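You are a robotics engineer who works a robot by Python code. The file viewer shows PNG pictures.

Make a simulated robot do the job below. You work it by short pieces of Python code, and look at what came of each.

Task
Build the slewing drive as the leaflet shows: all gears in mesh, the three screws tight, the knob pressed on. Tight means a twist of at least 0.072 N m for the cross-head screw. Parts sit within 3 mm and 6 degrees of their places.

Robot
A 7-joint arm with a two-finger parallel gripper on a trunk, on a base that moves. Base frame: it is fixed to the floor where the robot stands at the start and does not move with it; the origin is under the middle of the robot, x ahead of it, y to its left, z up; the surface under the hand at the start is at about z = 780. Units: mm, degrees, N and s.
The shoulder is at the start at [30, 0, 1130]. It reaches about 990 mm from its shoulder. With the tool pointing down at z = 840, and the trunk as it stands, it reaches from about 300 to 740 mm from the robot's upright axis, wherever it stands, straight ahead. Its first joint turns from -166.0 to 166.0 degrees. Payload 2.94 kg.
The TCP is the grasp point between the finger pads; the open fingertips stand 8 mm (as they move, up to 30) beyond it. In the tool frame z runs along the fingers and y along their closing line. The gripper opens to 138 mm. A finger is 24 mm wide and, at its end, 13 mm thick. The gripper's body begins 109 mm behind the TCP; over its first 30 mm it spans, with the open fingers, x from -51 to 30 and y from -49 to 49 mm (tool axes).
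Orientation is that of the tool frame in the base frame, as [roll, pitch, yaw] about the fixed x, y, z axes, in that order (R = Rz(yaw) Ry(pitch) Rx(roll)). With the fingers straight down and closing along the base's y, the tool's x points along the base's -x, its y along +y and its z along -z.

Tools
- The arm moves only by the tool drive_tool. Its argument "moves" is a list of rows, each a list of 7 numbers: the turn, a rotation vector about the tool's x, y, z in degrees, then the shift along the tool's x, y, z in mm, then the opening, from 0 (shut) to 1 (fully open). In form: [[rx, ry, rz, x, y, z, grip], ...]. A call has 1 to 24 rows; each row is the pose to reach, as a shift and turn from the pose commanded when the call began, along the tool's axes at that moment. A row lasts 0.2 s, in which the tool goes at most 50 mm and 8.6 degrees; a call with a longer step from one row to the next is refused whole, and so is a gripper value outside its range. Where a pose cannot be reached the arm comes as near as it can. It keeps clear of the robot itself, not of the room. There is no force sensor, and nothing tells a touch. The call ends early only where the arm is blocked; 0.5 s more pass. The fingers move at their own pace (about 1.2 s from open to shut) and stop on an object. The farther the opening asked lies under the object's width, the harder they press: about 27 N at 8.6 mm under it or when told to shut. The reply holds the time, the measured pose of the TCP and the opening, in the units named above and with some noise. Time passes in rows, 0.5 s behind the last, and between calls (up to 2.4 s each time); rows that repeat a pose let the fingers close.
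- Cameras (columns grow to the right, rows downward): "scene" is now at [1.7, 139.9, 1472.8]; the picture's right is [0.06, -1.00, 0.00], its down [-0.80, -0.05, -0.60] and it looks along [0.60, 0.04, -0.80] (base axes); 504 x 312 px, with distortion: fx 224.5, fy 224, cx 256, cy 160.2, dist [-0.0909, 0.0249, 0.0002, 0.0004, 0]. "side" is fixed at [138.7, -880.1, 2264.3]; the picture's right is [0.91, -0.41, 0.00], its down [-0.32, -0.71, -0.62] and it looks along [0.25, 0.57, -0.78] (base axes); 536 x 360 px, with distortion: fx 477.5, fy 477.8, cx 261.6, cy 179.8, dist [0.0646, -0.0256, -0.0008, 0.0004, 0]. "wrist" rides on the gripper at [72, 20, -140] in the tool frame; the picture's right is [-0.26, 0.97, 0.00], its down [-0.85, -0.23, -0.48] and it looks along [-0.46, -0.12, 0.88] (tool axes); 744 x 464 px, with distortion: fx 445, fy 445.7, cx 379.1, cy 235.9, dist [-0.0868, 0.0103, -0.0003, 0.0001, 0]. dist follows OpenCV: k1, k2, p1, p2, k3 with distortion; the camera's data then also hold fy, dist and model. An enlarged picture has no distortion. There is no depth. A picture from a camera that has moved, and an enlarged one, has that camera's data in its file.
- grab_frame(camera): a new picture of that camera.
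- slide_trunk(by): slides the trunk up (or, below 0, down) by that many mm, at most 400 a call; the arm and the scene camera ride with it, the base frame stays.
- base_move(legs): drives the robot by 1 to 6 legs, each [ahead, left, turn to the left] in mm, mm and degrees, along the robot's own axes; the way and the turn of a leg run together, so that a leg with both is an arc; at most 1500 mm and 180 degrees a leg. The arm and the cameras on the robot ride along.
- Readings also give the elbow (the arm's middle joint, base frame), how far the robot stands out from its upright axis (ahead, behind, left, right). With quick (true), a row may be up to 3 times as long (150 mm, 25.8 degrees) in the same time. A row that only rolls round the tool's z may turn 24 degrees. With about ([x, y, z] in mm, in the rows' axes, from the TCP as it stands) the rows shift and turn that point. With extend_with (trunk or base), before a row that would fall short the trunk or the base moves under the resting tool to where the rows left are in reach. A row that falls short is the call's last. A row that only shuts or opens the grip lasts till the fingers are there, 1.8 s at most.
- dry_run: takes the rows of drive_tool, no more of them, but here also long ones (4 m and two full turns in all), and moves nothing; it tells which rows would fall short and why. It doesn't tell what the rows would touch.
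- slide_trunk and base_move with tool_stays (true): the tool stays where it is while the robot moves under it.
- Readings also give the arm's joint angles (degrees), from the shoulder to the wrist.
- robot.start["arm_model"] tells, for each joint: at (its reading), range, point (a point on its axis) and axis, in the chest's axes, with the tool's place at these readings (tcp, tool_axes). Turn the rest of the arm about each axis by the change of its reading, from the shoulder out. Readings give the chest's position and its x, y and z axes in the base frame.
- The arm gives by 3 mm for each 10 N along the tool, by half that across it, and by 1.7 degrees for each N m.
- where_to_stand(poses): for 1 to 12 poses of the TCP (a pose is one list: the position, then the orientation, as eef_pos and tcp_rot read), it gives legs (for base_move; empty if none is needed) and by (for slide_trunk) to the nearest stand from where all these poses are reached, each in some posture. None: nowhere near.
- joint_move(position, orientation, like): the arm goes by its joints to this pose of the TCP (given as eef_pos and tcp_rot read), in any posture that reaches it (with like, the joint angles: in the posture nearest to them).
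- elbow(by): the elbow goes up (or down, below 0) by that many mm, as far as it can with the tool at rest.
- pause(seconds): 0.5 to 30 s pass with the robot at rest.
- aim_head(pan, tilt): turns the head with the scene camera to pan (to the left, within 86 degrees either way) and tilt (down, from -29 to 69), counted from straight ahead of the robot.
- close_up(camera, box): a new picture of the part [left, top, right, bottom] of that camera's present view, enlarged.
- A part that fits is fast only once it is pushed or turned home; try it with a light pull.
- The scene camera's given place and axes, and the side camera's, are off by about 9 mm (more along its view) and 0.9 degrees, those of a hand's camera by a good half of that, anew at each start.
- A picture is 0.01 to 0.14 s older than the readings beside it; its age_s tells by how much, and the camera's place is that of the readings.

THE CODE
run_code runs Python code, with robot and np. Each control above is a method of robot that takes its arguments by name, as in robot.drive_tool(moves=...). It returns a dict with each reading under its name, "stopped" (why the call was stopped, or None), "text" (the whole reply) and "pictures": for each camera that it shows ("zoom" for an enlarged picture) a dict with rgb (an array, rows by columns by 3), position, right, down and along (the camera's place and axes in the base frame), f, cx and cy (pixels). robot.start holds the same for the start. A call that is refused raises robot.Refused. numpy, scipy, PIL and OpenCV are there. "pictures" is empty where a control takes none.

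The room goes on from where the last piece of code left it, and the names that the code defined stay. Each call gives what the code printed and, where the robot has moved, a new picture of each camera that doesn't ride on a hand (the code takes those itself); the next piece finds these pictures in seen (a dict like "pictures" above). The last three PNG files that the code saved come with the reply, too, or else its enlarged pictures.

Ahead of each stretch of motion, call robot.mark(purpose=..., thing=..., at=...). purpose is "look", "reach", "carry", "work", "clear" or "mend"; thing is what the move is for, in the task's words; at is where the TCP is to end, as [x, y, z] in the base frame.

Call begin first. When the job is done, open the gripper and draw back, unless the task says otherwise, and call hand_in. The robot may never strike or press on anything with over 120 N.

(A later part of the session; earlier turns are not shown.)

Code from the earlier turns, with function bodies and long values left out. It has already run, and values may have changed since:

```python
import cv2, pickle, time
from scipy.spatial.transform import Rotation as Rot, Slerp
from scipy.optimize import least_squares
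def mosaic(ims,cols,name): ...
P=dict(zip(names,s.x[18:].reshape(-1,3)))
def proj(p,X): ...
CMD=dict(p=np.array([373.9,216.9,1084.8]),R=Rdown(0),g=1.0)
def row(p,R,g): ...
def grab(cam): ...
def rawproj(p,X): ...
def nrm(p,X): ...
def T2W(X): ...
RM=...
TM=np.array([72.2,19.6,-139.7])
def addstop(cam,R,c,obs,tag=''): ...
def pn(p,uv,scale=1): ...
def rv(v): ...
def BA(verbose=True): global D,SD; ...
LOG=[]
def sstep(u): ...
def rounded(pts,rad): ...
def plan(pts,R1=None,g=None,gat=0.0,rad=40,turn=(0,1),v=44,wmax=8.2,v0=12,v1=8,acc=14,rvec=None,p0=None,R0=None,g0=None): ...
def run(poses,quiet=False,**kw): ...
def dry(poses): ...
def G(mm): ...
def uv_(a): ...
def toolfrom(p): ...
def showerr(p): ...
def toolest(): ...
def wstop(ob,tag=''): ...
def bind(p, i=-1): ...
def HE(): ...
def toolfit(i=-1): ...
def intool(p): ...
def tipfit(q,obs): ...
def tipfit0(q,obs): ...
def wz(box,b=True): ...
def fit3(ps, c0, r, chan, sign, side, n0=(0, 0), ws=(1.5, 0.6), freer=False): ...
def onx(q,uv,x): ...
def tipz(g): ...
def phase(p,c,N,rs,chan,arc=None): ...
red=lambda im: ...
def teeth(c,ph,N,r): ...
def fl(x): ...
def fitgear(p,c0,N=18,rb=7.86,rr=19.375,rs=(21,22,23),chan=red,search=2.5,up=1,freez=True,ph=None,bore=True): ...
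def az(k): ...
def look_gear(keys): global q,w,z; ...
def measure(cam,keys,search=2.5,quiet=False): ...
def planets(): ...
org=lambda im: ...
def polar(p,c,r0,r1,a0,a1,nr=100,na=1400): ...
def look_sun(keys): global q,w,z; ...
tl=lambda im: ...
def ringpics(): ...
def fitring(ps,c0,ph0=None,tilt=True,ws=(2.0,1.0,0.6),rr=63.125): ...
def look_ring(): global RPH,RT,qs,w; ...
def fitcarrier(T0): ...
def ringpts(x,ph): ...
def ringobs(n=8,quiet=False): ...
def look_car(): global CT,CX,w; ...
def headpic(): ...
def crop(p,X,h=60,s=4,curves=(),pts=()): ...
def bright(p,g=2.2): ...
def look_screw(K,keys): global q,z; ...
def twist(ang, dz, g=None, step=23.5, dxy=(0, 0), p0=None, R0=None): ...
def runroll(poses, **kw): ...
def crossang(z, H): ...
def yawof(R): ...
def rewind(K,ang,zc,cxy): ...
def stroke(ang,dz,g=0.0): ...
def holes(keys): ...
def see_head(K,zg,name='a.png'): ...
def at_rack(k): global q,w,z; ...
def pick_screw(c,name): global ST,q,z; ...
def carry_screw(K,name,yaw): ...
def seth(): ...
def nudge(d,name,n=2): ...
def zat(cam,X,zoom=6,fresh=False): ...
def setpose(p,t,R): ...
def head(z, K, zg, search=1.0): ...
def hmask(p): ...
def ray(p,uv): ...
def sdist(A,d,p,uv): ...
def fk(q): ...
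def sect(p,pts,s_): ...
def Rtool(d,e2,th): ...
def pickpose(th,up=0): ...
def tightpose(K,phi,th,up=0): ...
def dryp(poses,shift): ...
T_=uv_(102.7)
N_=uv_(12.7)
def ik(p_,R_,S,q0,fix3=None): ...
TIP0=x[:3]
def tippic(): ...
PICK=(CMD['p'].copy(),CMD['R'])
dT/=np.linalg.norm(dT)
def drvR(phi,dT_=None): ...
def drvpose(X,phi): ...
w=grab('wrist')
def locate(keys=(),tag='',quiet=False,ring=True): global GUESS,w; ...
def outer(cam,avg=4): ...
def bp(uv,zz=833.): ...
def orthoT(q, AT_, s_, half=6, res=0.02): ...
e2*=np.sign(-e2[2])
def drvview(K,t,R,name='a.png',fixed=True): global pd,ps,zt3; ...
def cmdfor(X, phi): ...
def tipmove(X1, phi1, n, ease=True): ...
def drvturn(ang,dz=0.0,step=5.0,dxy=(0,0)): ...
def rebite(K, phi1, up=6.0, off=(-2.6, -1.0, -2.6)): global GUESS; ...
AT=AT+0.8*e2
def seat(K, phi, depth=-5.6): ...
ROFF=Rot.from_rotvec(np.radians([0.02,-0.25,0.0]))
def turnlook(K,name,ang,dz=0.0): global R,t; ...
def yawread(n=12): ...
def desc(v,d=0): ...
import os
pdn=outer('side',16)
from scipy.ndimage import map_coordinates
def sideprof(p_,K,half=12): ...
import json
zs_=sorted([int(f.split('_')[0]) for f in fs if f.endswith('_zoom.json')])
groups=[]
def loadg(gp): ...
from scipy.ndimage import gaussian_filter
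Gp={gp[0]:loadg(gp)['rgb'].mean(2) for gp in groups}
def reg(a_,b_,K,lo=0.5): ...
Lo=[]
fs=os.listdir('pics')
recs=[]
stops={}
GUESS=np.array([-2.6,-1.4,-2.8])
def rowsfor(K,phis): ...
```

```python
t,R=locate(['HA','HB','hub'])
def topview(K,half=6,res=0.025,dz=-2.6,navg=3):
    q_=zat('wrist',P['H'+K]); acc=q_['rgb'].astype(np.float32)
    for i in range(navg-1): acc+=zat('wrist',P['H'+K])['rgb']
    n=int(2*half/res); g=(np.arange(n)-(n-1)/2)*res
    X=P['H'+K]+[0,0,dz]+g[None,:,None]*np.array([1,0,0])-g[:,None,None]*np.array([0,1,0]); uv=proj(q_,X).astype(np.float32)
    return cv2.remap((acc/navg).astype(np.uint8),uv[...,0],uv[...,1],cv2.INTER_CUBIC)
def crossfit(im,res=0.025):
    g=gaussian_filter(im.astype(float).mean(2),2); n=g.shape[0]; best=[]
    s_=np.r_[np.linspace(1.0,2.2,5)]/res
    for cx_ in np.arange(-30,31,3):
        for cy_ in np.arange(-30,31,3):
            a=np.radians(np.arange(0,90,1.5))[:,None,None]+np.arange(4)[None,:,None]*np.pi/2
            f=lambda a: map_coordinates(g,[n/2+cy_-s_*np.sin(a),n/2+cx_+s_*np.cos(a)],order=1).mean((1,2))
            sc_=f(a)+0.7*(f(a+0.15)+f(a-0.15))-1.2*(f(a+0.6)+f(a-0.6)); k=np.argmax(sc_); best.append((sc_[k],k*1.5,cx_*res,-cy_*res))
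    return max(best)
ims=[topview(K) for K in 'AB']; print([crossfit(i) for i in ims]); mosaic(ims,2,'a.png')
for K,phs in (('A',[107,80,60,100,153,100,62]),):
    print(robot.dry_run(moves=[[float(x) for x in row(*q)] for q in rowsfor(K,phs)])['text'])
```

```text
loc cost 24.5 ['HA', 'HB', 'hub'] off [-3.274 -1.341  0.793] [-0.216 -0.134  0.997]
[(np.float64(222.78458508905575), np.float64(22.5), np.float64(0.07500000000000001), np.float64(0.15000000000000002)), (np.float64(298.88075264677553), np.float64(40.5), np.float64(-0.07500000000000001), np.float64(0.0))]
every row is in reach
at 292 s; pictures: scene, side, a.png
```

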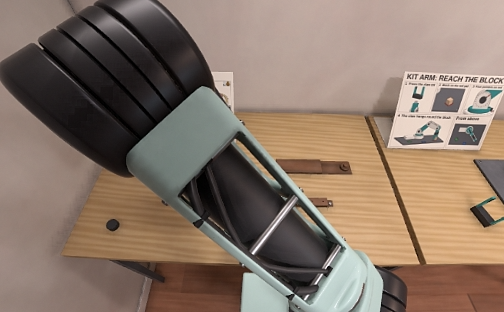

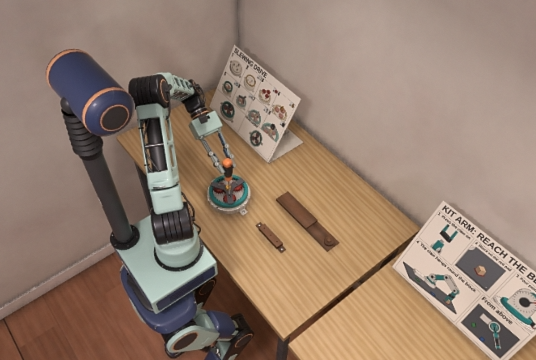

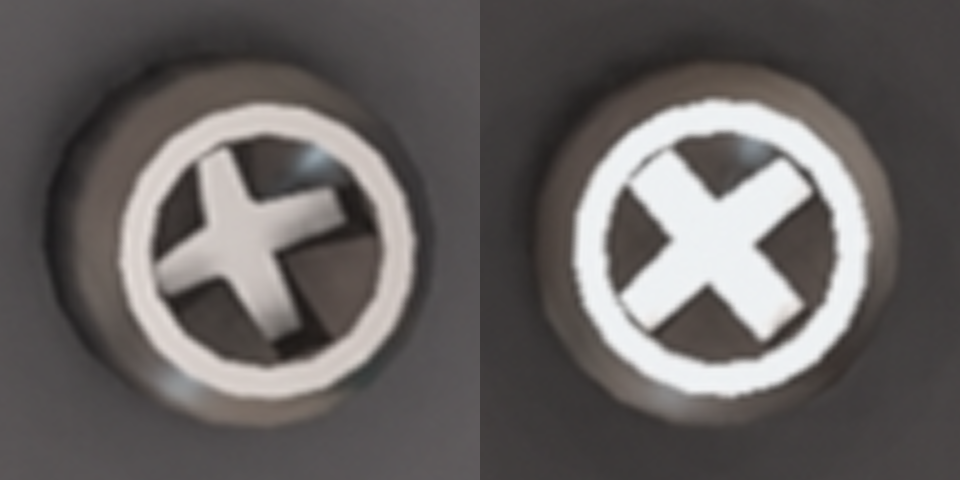

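```python
pl=rebite('A',102,up=4.0,off=(-2.7,-1.3,-3.0))
print(len(pl),dry(pl))
robot.mark(purpose='reach',thing='screw A (screwdriver tip to its head)',at=fl(pl[-1][0]))
r=run(pl)
t,R=locate(['HC','HB','hub']); dd,ims=drvview('A',t,R)
```

```text
9 every row is in reach
t 294.5 rows 9 cmd [ 527.773  191.983 1015.879] err [-1.873 -0.583 -2.879] [-0.198 -0.159 -0.136] grip 33.6 q [-64.8, 45.7, -20.4, 85.2, -21.0, 93.6, -37.6] chest z 1128.8 
loc cost 0.9 [] off [-1.725 -0.434 -2.861] [-0.099 -0.14  -0.013]
tip - head [0.635 0.502 4.167] lean [ 0.14  -0.099] blade dir 111.99
at 294 s; pictures: scene, side, a.png
```

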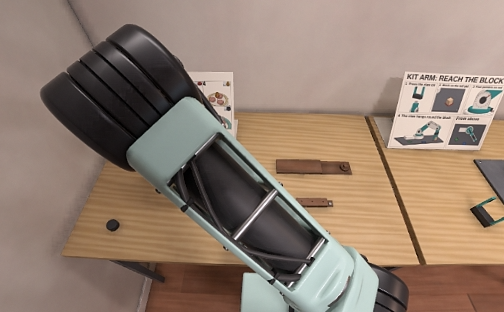

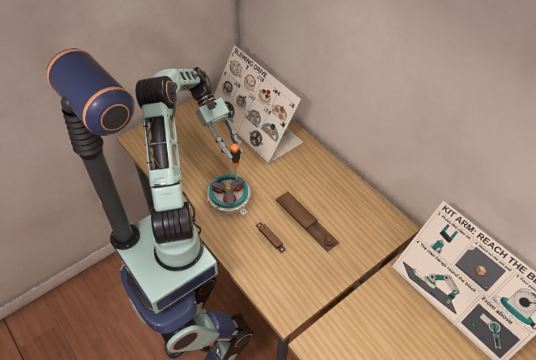

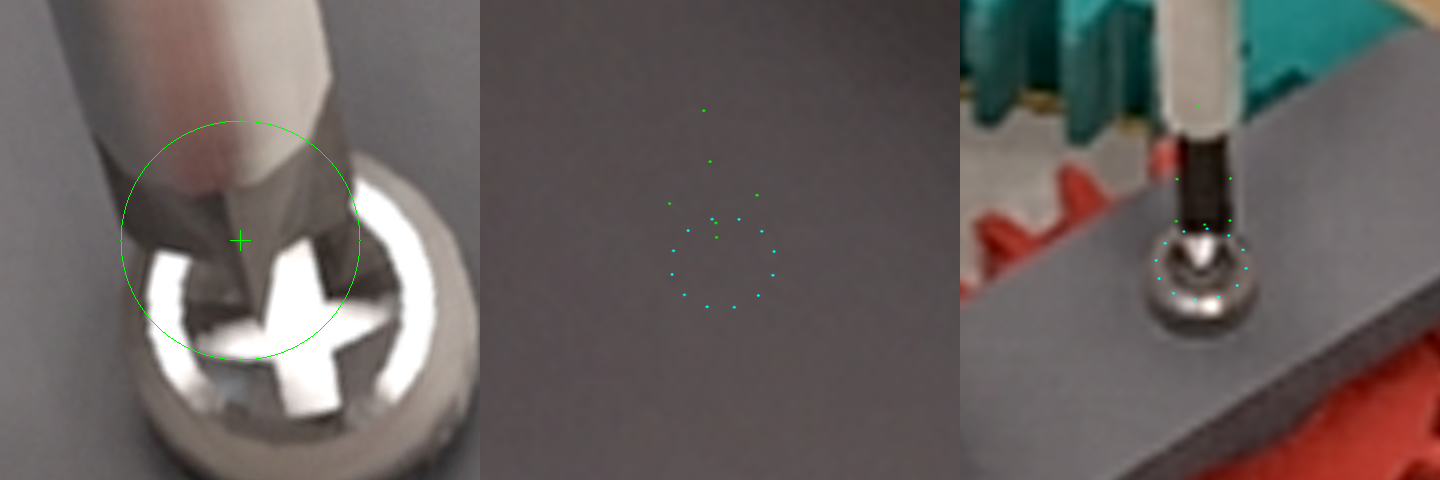

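```python
AT=AT-0.5*e2
pl=seat('A',102,depth=-6.0); robot.mark(purpose='work',thing='screw A (tighten)',at=fl(pl[-1][0]))
r=run(pl); GUESS=GUESS+[0,0,3]
t,R=locate(['HC','HB','hub']); dd,im0=drvview('A',t,R,None); SA=[outer('side',8)]
mosaic([im0[0],im0[2],cv2.resize(w['rgb'],None,fx=480/464,fy=480/464)[:480,150:630]],3,'a.png')
```

```text
t 296.0 rows 7 cmd [ 526.694  191.606 1005.74 ] err [-1.094 -0.106  0.06 ] [-0.054 -0.363 -0.109] grip 33.6 q [-64.9, 46.2, -20.2, 85.7, -20.9, 92.8, -36.9] chest z 1129.0 
loc cost 1.7 [] off [-2.028 -0.588  0.149] [-0.052 -0.301  0.023]
tip - head [-0.14  -0.374 -2.963] lean [ 0.301 -0.052] blade dir 112.02
at 296 s; pictures: scene, side, a.png
```

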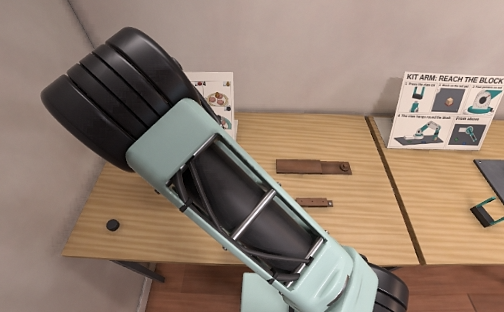

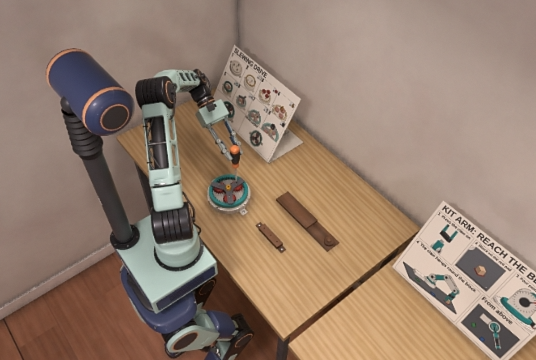

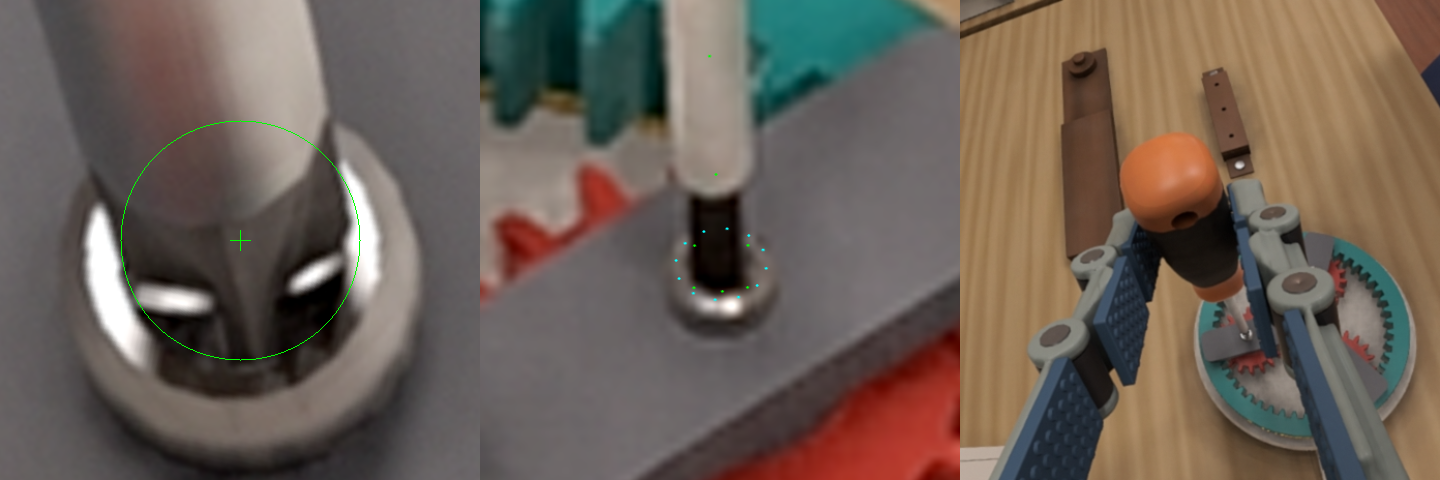

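```python
im1=turnlook('A','screw A (tighten)',42,dz=0.9); SA.append(outer('side',8))
print([np.round(sideprof(s_,'A')[:2],2) for s_ in SA],[s_['cy'] for s_ in SA])
mosaic([im0[0],im0[2]]+im1,2,'a.png')
```

```text
t 298.4 rows 9 cmd [ 539.816  189.499 1004.84 ] err [-1.916 -0.499  1.96 ] [-0.225 -0.136  0.327] grip 33.6 q [-48.4, 57.6, -23.1, 63.7, 1.7, 114.1, -21.9] chest z 1129.2 
loc cost 0.3 [] off [-2.375 -0.672  1.424] [-0.176 -0.15   0.353]
tip - head [-0.855 -0.892 -2.6  ] lean [ 0.15  -0.176] blade dir 70.35
[array([1.22, 5.14]), array([1.23, 5.16])] [np.float64(129.58972959137355), np.float64(129.58812859990408)]
at 298 s; pictures: scene, side, a.png
```

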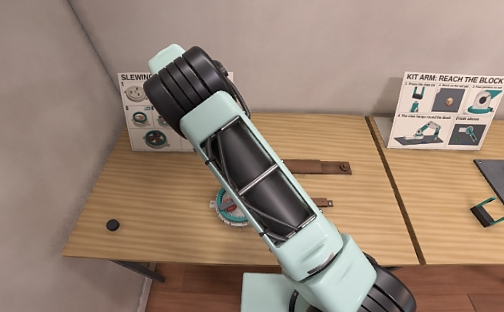

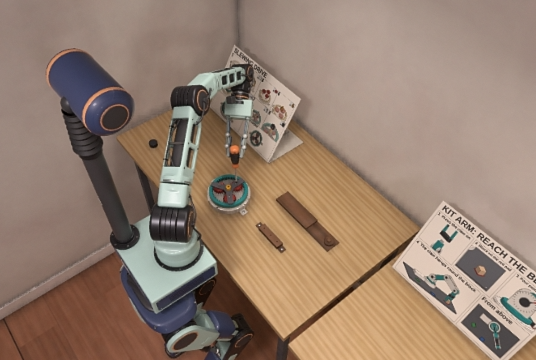

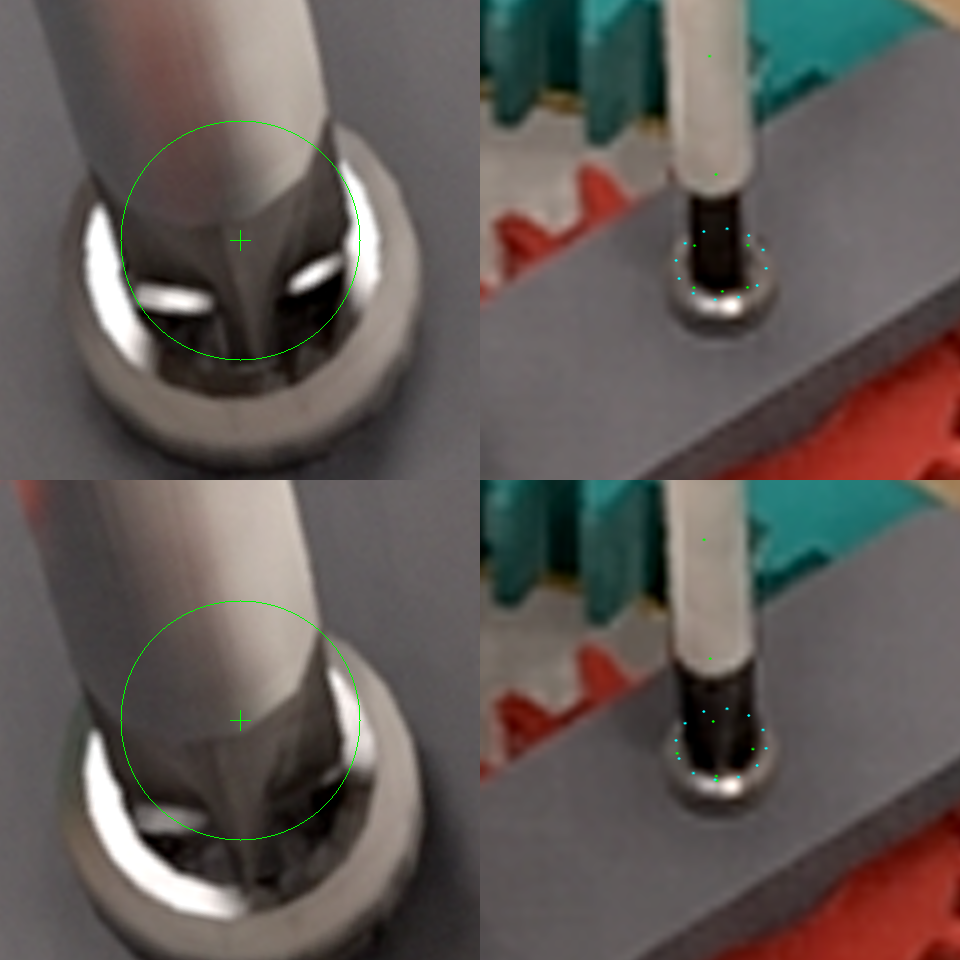

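```python
pl=rebite('A',151,up=3.5,off=(-2.6,-0.9,-3.0))
print(len(pl),dry(pl))
robot.mark(purpose='work',thing='screw A (new bite with the screwdriver)',at=fl(pl[-1][0]))
r=run(pl)
t,R=locate(['HC','HB','hub']); dd,ims=drvview('A',t,R,None); mosaic([ims[0],ims[2]],2,'a.png')
```

```text
14 every row is in reach
t 301.4 rows 14 cmd [ 515.187  182.95  1015.321] err [-1.287  0.25  -3.421] [-0.208 -0.258 -0.082] grip 33.6 q [-79.6, 25.5, -17.1, 122.1, -52.0, 64.3, -38.2] chest z 1128.4 
loc cost 5.7 ['HC', 'HB'] off [-3.128  0.018 -4.005] [-0.156 -0.135 -0.22 ]
tip - head [-0.915  0.32   2.49 ] lean [ 0.135 -0.156] blade dir 160.78
at 301 s; pictures: scene, side, a.png
```

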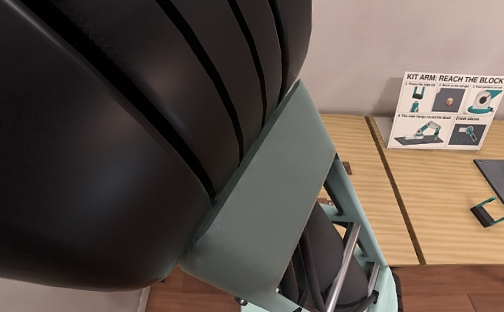

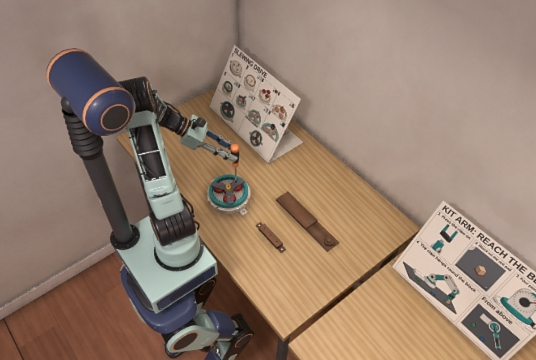

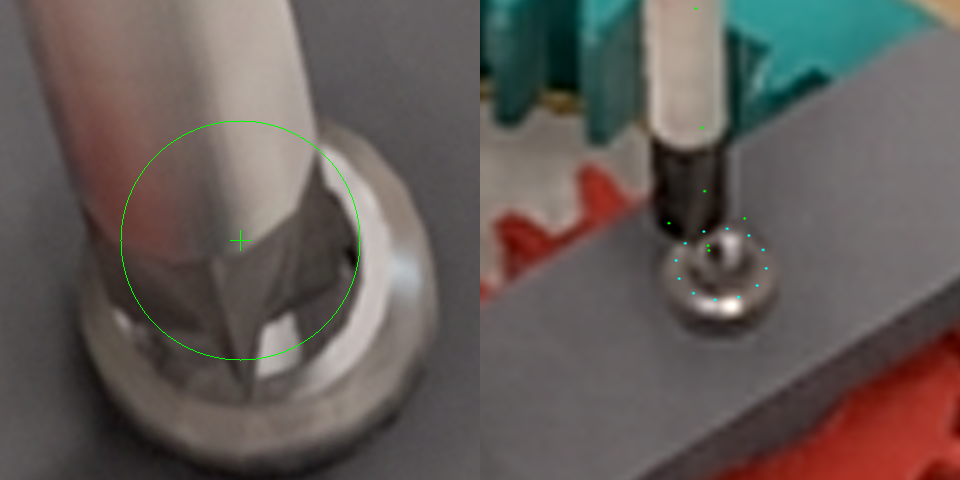

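```python
AT=AT+1.0*e2
GUESS=GUESS+[0,0,0.4]
pl=seat('A',151.5,depth=-6.0); robot.mark(purpose='work',thing='screw A (tighten)',at=fl(pl[-1][0]))
r=run(pl); GUESS=GUESS+[0,0,3]
t,R=locate(['HC','HB','hub']); dd,im0=drvview('A',t,R,None); SA.append(outer('side',8))
mosaic([im0[0],im0[2]],2,'a.png')
```

```text
t 303.0 rows 7 cmd [ 516.516  181.414 1006.43 ] err [-1.716 -0.214  1.27 ] [ 0.192 -0.249  0.209] grip 33.6 q [-79.5, 25.8, -17.1, 123.1, -53.1, 63.0, -37.1] chest z 1128.5 
loc cost 3.9 ['HC', 'HB'] off [-2.916 -0.824 -0.363] [ 0.149 -0.215  0.147]
tip - head [ 0.128 -0.409 -2.786] lean [0.215 0.149] blade dir 161.65
at 303 s; pictures: scene, side, a.png
```

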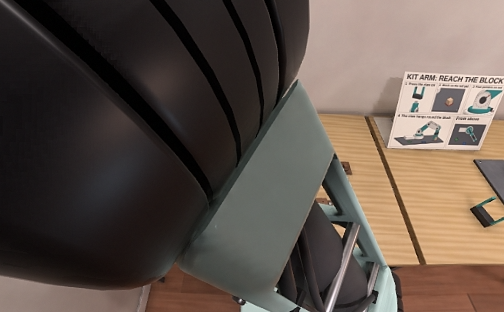

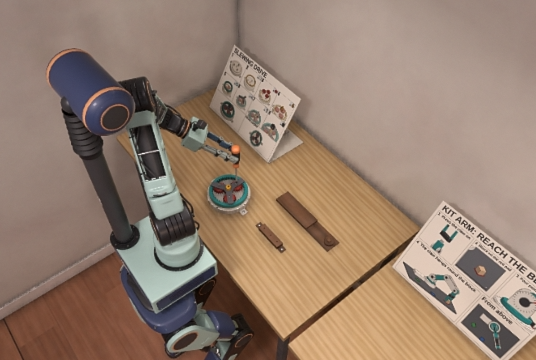

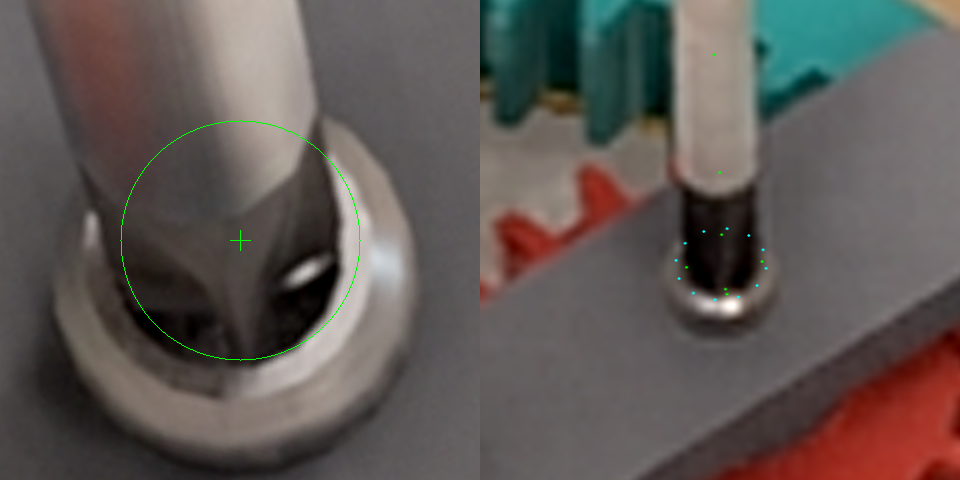

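```python
im1=turnlook('A','screw A (tighten)',52.5,dz=0.6); SA.append(outer('side',8))
print([np.round(sideprof(s_,'A')[:2],2) for s_ in SA])
mosaic([im0[0],im0[2]]+im1,2,'a.png')
```

```text
t 305.7 rows 11 cmd [ 529.209  190.342 1005.83 ] err [-2.009 -0.242  0.67 ] [-0.322 -0.053  0.6  ] grip 33.3 q [-63.7, 47.0, -20.3, 84.0, -19.7, 94.3, -36.9] chest z 1128.5 
loc cost 2.0 [] off [-2.974 -0.162  0.179] [-0.213 -0.008  0.623]
tip - head [-0.392 -0.86  -2.816] lean [ 0.009 -0.213] blade dir 109.62
[array([1.22, 5.14]), array([1.23, 5.16]), array([1.2 , 5.16]), array([1.15, 5.19])]
at 306 s; pictures: scene, side, a.png
```

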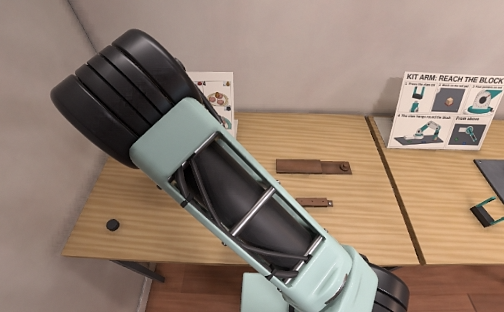

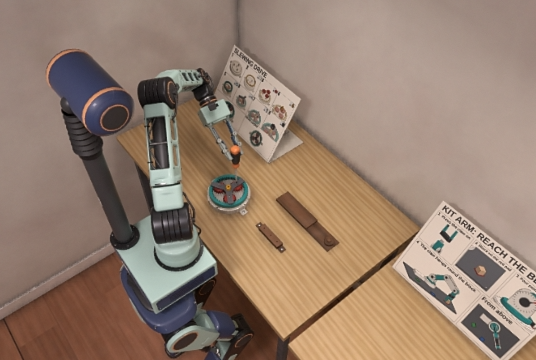

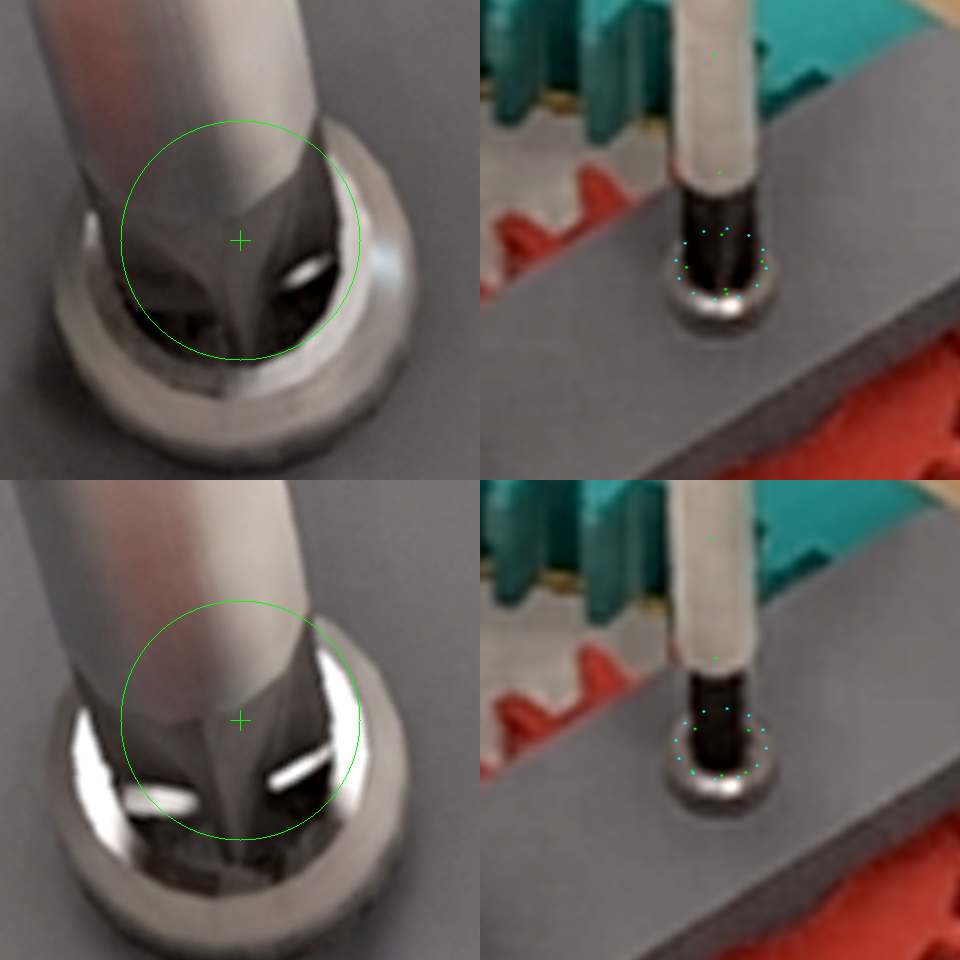

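```python
im2_=turnlook('A','screw A (tighten)',38.5,dz=0.0); SA.append(outer('side',8))
print([np.round(sideprof(s_,'A')[:2],2) for s_ in SA])
mosaic(im1+im2_,2,'a.png')
```

```text
t 307.6 rows 8 cmd [ 540.588  188.258 1005.83 ] err [-3.188 -2.158  0.07 ] [-0.143  0.21   0.936] grip 33.3 q [-49.7, 57.9, -25.3, 64.1, 2.3, 113.8, -23.8] chest z 1129.6 
loc cost 1.9 [] off [-2.971 -0.283  0.161] [-0.033  0.224  0.9  ]
tip - head [-1.049 -0.602 -2.856] lean [-0.224 -0.035] blade dir 71.4
[array([1.22, 5.14]), array([1.23, 5.16]), array([1.2 , 5.16]), array([1.15, 5.19]), array([1.18, 5.22])]
at 308 s; pictures: scene, side, a.png
```

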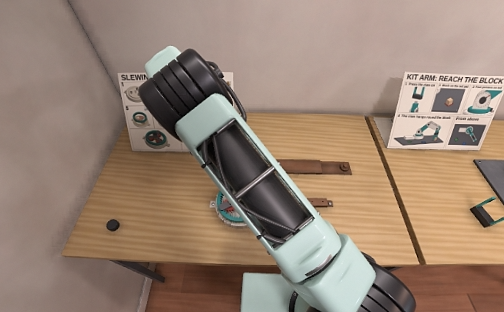

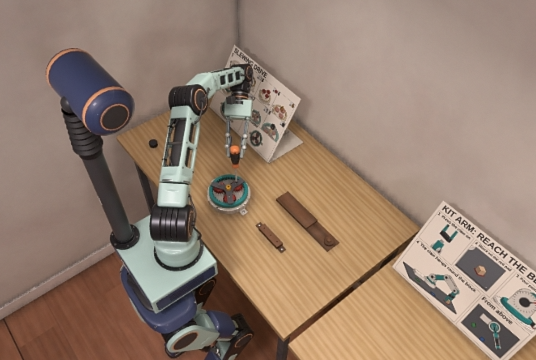

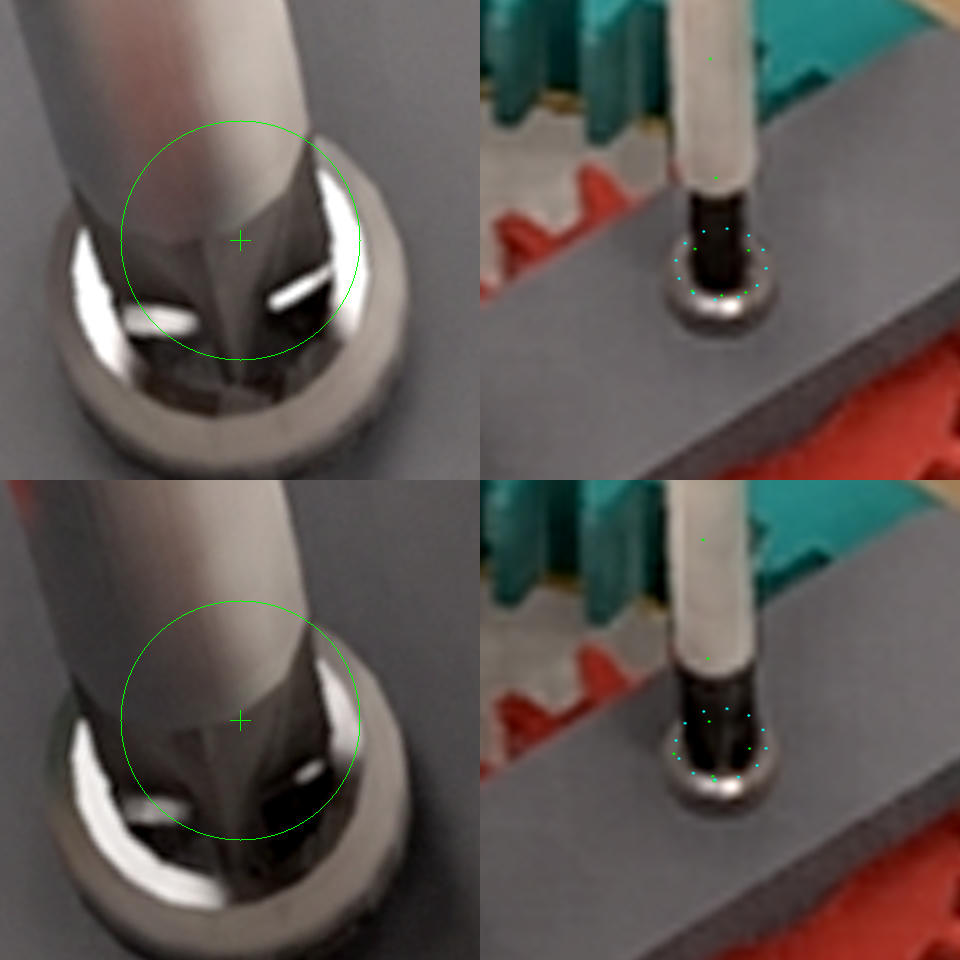

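```python
pl=rebite('B',120.5,up=4.0,off=(-2.8,-0.8,-3.3))
print(len(pl),dry(pl))
robot.mark(purpose='reach',thing='screw B (screwdriver tip to its head)',at=fl(pl[-1][0]))
r=run(pl)
t,R=locate(['HC','HA','hub']); dd,ims=drvview('B',t,R,None); mosaic([ims[0],ims[2]],2,'a.png')
```

```text
12 every row is in reach
t 310.3 rows 12 cmd [ 460.212  206.63  1016.155] err [-3.012 -0.93  -2.155] [-0.195 -0.115  0.2  ] grip 33.3 q [-76.0, 37.8, -15.2, 99.3, -28.2, 86.4, -34.6] chest z 1129.6 
loc cost 32.4 ['HA'] off [-3.7   -1.522 -2.379] [-0.139  0.     0.111]
tip - head [-1.634 -1.19   4.923] lean [-0.    -0.139] blade dir 130.61
at 310 s; pictures: scene, side, a.png
```

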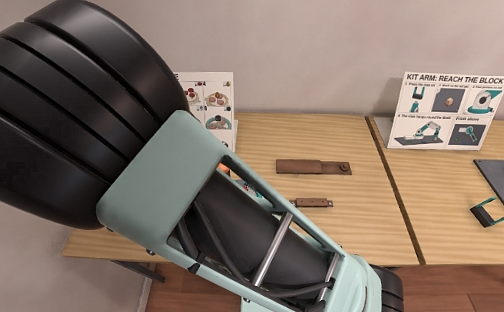

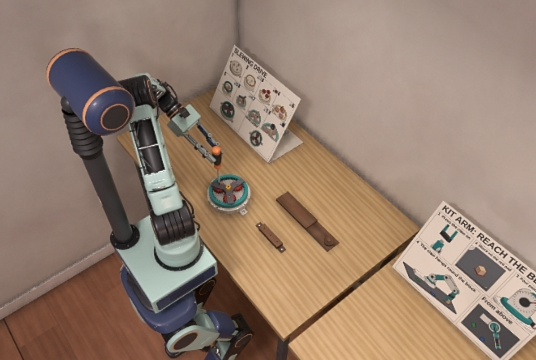

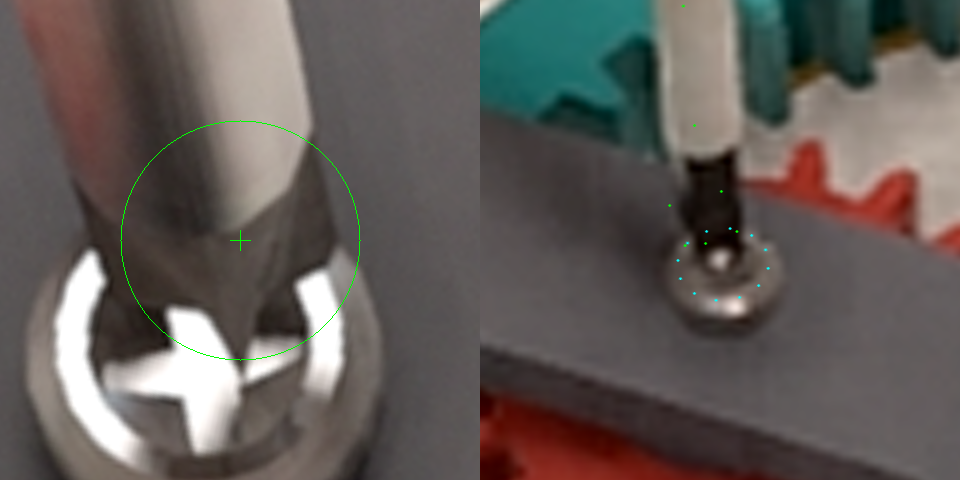

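```python
def setguess(K,d):
    global GUESS
    GUESS=P['H'+K]+np.array(d)-(CMD['p']+(ROFF*CMD['R']).apply(AT)); print('GUESS',GUESS)
setguess('B',(-1.05,-0.75,3.5))
pl=seat('B',120.5,depth=-6.0); robot.mark(purpose='work',thing='screw B (tighten)',at=fl(pl[-1][0]))
r=run(pl); GUESS=GUESS+[0,0,3]
t,R=locate(['HC','HA','hub']); dd,im0=drvview('B',t,R,None); SB=[outer('side',8)]
mosaic([im0[0],im0[2]],2,'a.png')
```

```text
GUESS [-3.85 -1.55 -3.8 ]
t 311.9 rows 7 cmd [ 461.262  207.38  1006.655] err [-2.662 -1.88   0.745] [-0.398  0.03   0.072] grip 33.3 q [-76.5, 38.8, -16.4, 98.8, -27.5, 85.8, -35.2] chest z 1128.6 
loc cost 9.6 ['HA'] off [-3.036 -1.07   0.239] [-0.355  0.101  0.128]
tip - head [-0.22  -0.643 -1.914] lean [-0.1   -0.355] blade dir 130.63
at 312 s; pictures: scene, side, a.png
```

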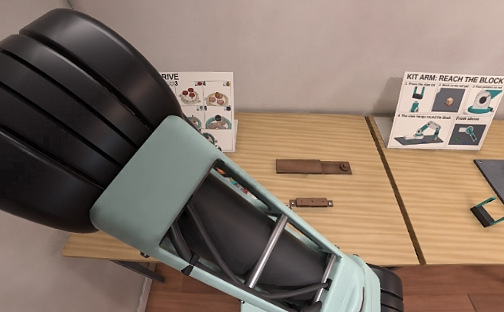

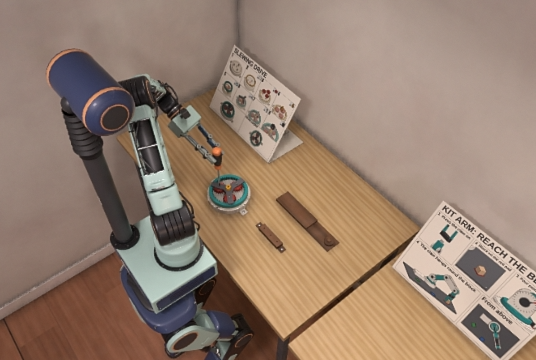

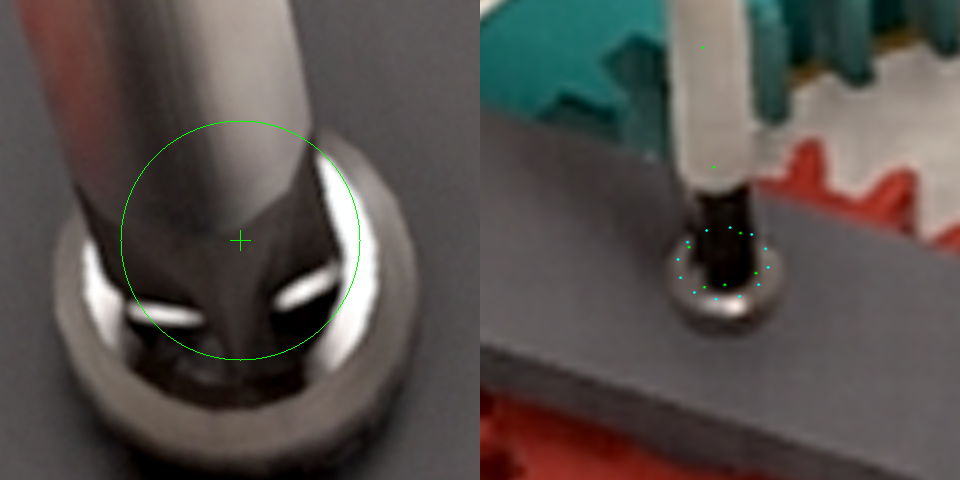

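```python
im1=turnlook('B','screw B (tighten)',71,dz=0.7); SB.append(outer('side',8))
print([np.round(sideprof(s_,'B')[:2],2) for s_ in SB])
mosaic([im0[0],im0[2]]+im1,2,'a.png')
```

```text
t 315.4 rows 15 cmd [ 481.556  205.559 1005.955] err [-4.256 -2.059  0.445] [-0.256  0.514  0.472] grip 33.3 q [-51.4, 54.2, -24.1, 71.0, 11.5, 113.7, -11.9] chest z 1126.4 
loc cost 7.1 ['HA', 'HC', 'hub'] off [-2.78  -1.056  0.294] [-0.133  0.383  0.501]
tip - head [-0.742 -0.076 -2.53 ] lean [-0.383 -0.134] blade dir 60.0
[array([1.42, 5.29]), array([1.46, 5.29])]
at 315 s; pictures: scene, side, a.png
```

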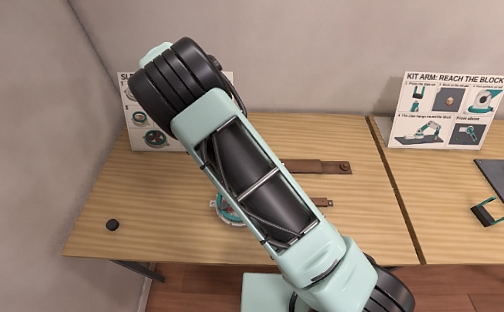

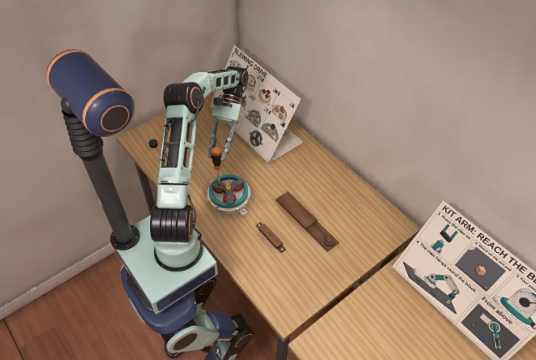

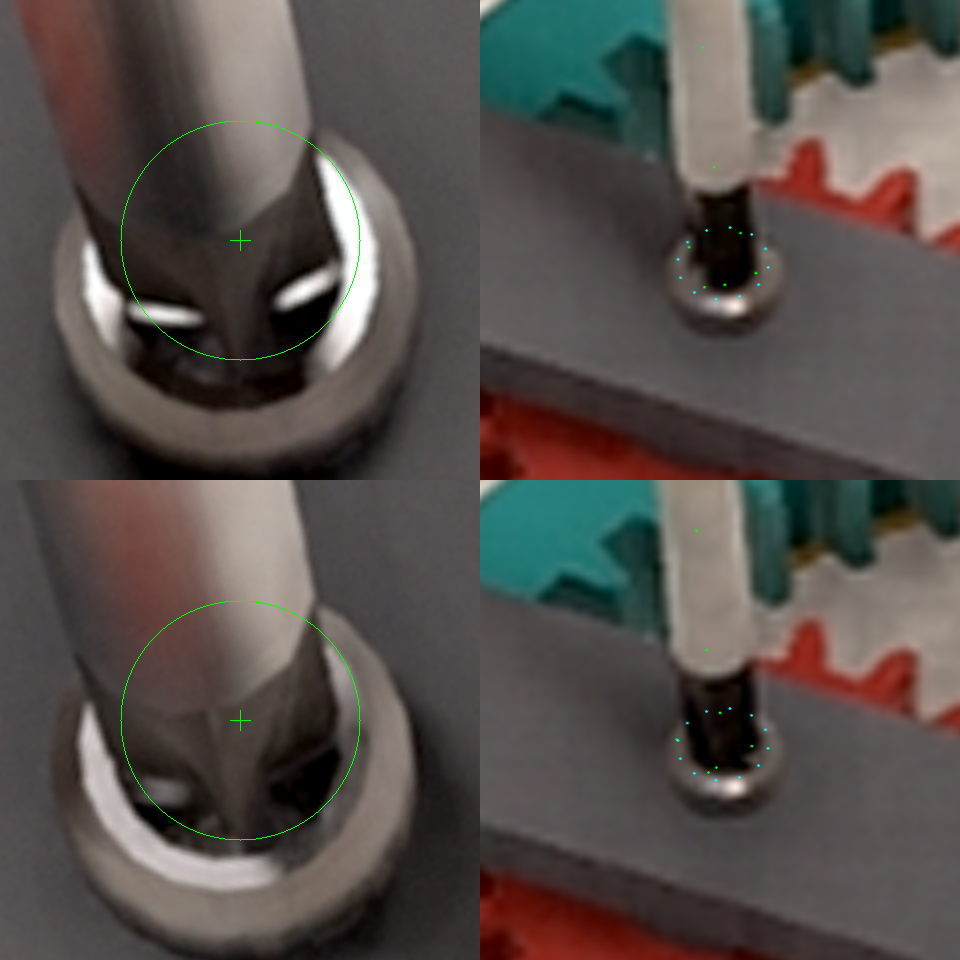

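```python
pl=rebite('B',141,up=3.8,off=(-3.1,-1.3,-3.5))
print(len(pl),dry(pl))
robot.mark(purpose='work',thing='screw B (new bite with the screwdriver)',at=fl(pl[-1][0]))
r=run(pl)
t,R=locate(['HC','HA','hub']); dd,ims=drvview('B',t,R,None); mosaic([ims[0],ims[2]],2,'a.png')
```

```text
14 every row is in reach
t 318.8 rows 14 cmd [ 455.773  203.065 1016.133] err [-1.973 -1.465 -3.333] [-0.053 -0.248  0.264] grip 33.3 q [-82.6, 29.7, -14.0, 113.5, -40.1, 75.1, -35.7] chest z 1127.1 
loc cost 5.6 [] off [-2.793 -0.864 -3.798] [-0.059 -0.119  0.28 ]
tip - head [-0.037  0.263  3.485] lean [ 0.12  -0.058] blade dir 151.28
at 319 s; pictures: scene, side, a.png
```

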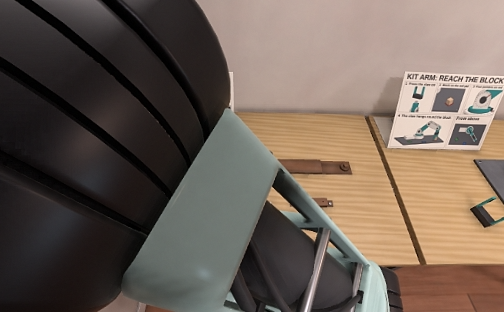

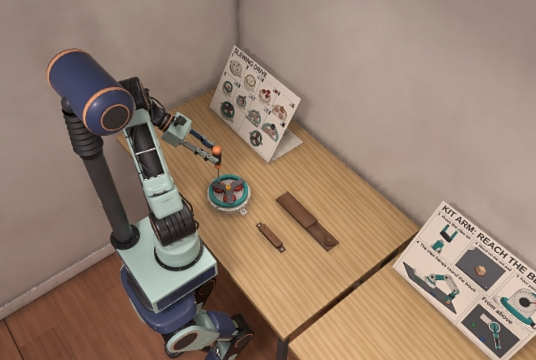

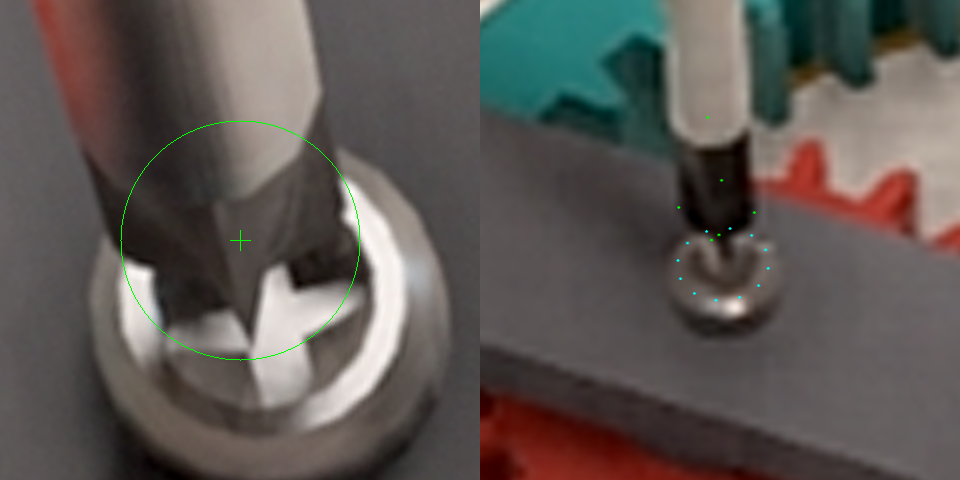

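```python
setguess('B',(0.0,0.3,3.4))
pl=seat('B',141,depth=-6.2)
old=dict(CMD); CMD.update(p=pl[-1][0],R=pl[-1][1]); pl2=drvturn(68,0.5,5); CMD.update(old)
robot.mark(purpose='work',thing='screw B (tighten)',at=fl(pl2[-1][0]))
r=run(pl+pl2); GUESS=GUESS+[0,0,3.7]
t,R=locate(['HC','HA','hub']); dd,im0=drvview('B',t,R,None); SB.append(outer('side',8))
print([np.round(sideprof(s_,'B')[:2],2) for s_ in SB])
mosaic([im0[0],im0[2]],2,'a.png')
```

```text
GUESS [-3.1 -1.  -3.9]
t 323.5 rows 21 cmd [ 474.549  208.46  1006.033] err [-2.949 -0.36   0.467] [-0.025  0.008  0.9  ] grip 33.3 q [-59.8, 51.5, -21.3, 75.1, -2.4, 107.7, -22.8] chest z 1127.7 
loc cost 4.1 ['HA', 'hub'] off [-3.126 -0.578  0.651] [-0.028  0.018  0.888]
tip - head [-0.582  0.197 -2.196] lean [-0.018 -0.028] blade dir 83.89
[array([1.42, 5.29]), array([1.46, 5.29]), array([1.45, 5.32])]
at 323 s; pictures: scene, side, a.png
```

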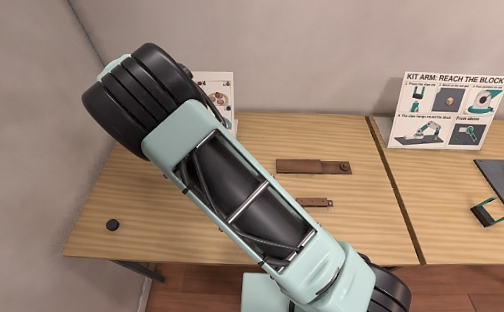

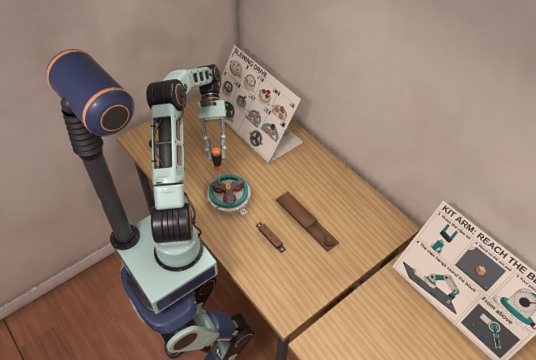

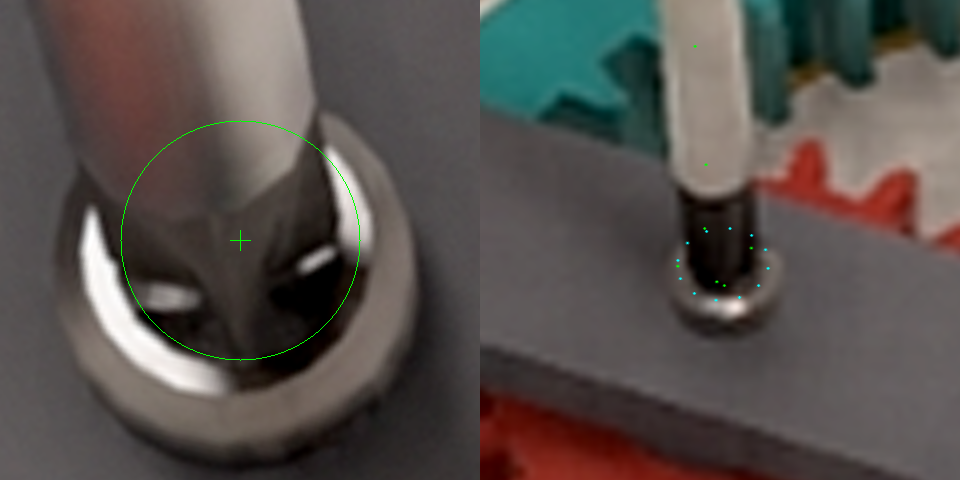

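```python
pp,Rp=PICK; print(pp,Rp.as_matrix(), 'tip at pick',pp+Rp.apply(AT),'TIP0',TIP0,'axis',Rp.apply(dT))
p0=CMD['p'].copy()
pl=plan([p0+[0,0,45],[*(0.25*pp[:2]+0.75*p0[:2]),p0[2]+50],pp+[0,0,110],pp+[0,0,1.0]],Rp,rad=[35,60,70],turn=(0.12,0.80),v=42,v0=8,v1=4)
for p_,R_,g_ in pl:
    tip=p_+R_.apply(AT); body=p_+R_.apply([0,0,-140]); cam=p_+R_.apply([72,20,-140]); print(np.round(p_),np.round(tip),'n,t tip',round(tip[:2]@N_[:2]),round(tip[:2]@T_[:2]),'body',round(body[:2]@N_[:2]),round(body[:2]@T_[:2]),round(body[2]))
print(dry(pl))
```

```text
[876.795 -77.896 815.484] [[ 0.141 -0.986 -0.085]
 [-0.844 -0.165  0.51 ]
 [-0.517  0.    -0.856]] tip at pick [848.195  92.878 785.852] TIP0 [847.601  90.79  783.179] axis [-0.165  0.984 -0.069]
[ 475.  208. 1017.] [469. 192. 842.] n,t tip 500 84 body 565 198 1097
[ 479.  205. 1040.] [474. 188. 865.] n,t tip 504 79 body 570 194 1120
[ 507.  186. 1053.] [501. 169. 878.] n,t tip 526 55 body 592 169 1133
[ 540.  162. 1054.] [536. 160. 878.] n,t tip 558 39 body 615 133 1144
[ 573.  138. 1051.] [570. 158. 876.] n,t tip 591 29 body 636 92 1153
[ 604.  116. 1043.] [601. 160. 873.] n,t tip 622 24 body 654 52 1157
[ 631.   97. 1032.] [628. 163. 869.] n,t tip 649 21 body 670 13 1156
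[ 657.   79. 1021.] [653. 166. 868.] n,t tip 673 18 body 684 -26 1152
[ 682.   61. 1010.] [676. 168. 870.] n,t tip 696 15 body 699 -66 1146
[707.  43. 999.] [698. 167. 875.] n,t tip 718 10 body 713 -106 1138
[732.  25. 988.] [721. 164. 882.] n,t tip 739 2 body 729 -147 1127
[759.   6. 976.] [743. 158. 890.] n,t tip 760 -9 body 746 -190 1113
[789. -15. 964.] [768. 147. 898.] n,t tip 782 -26 body 767 -234 1096
[820. -38. 950.] [795. 130. 905.] n,t tip 804 -48 body 789 -278 1076
[850. -59. 931.] [821. 112. 902.] n,t tip 826 -71 body 812 -316 1051
[870. -73. 900.] [841.  98. 870.] n,t tip 842 -90 body 829 -335 1019
[876. -78. 866.] [848.  93. 836.] n,t tip 848 -96 body 834 -341 985
[877. -78. 840.] [848.  93. 810.] n,t tip 848 -96 body 834 -341 960
[877. -78. 824.] [848.  93. 794.] n,t tip 848 -96 body 834 -341 943
[877. -78. 816.] [848.  93. 787.] n,t tip 848 -96 body 834 -341 936
every row is in reach
at 323 s; pictures: scene, side
```

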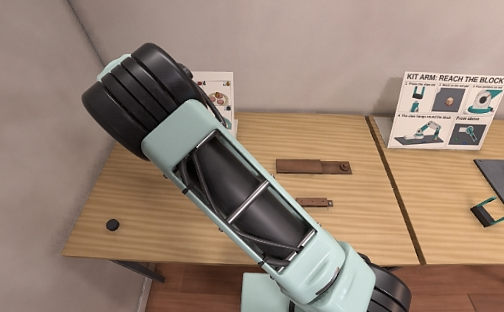

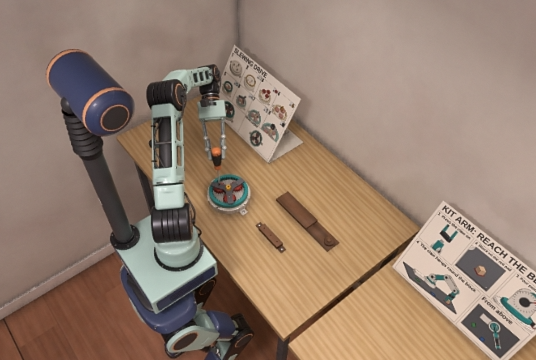

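```python
pl=plan([p0+[0,0,52],[*(0.25*pp[:2]+0.75*p0[:2]),p0[2]+52],pp+[0,0,110],pp+[0,0,0.3]],Rp,rad=[28,60,70],turn=(0.12,0.80),v=42,v0=6,v1=3,acc=11)
print([np.round(q_[0]+q_[1].apply(AT)) for q_ in pl[:5]],len(pl),dry(pl))
robot.mark(purpose='carry',thing='screwdriver (back to its place)',at=fl(pl[-1][0]))
r=run(pl)
w=grab('wrist'); grab('side'); grab('scene')
X=np.array([866,-20,792.])
mosaic([w['rgb'],zat('side',X,4)['rgb'],zat('scene',X,4)['rgb']],2,'a.png')
```

```text
[array([469., 192., 840.]), array([470., 192., 859.]), array([483., 182., 882.]), array([515., 167., 883.]), array([550., 162., 881.])] 21 every row is in reach
t 327.9 rows 21 cmd [876.795 -77.896 815.784] err [ 0.605  0.296 -1.484] [-0.003 -0.261  0.351] grip 33.3 q [20.9, 74.4, -4.3, 44.9, 34.6, 75.2, -123.0] chest z 1125.5
at 328 s; pictures: scene, side, a.png
```

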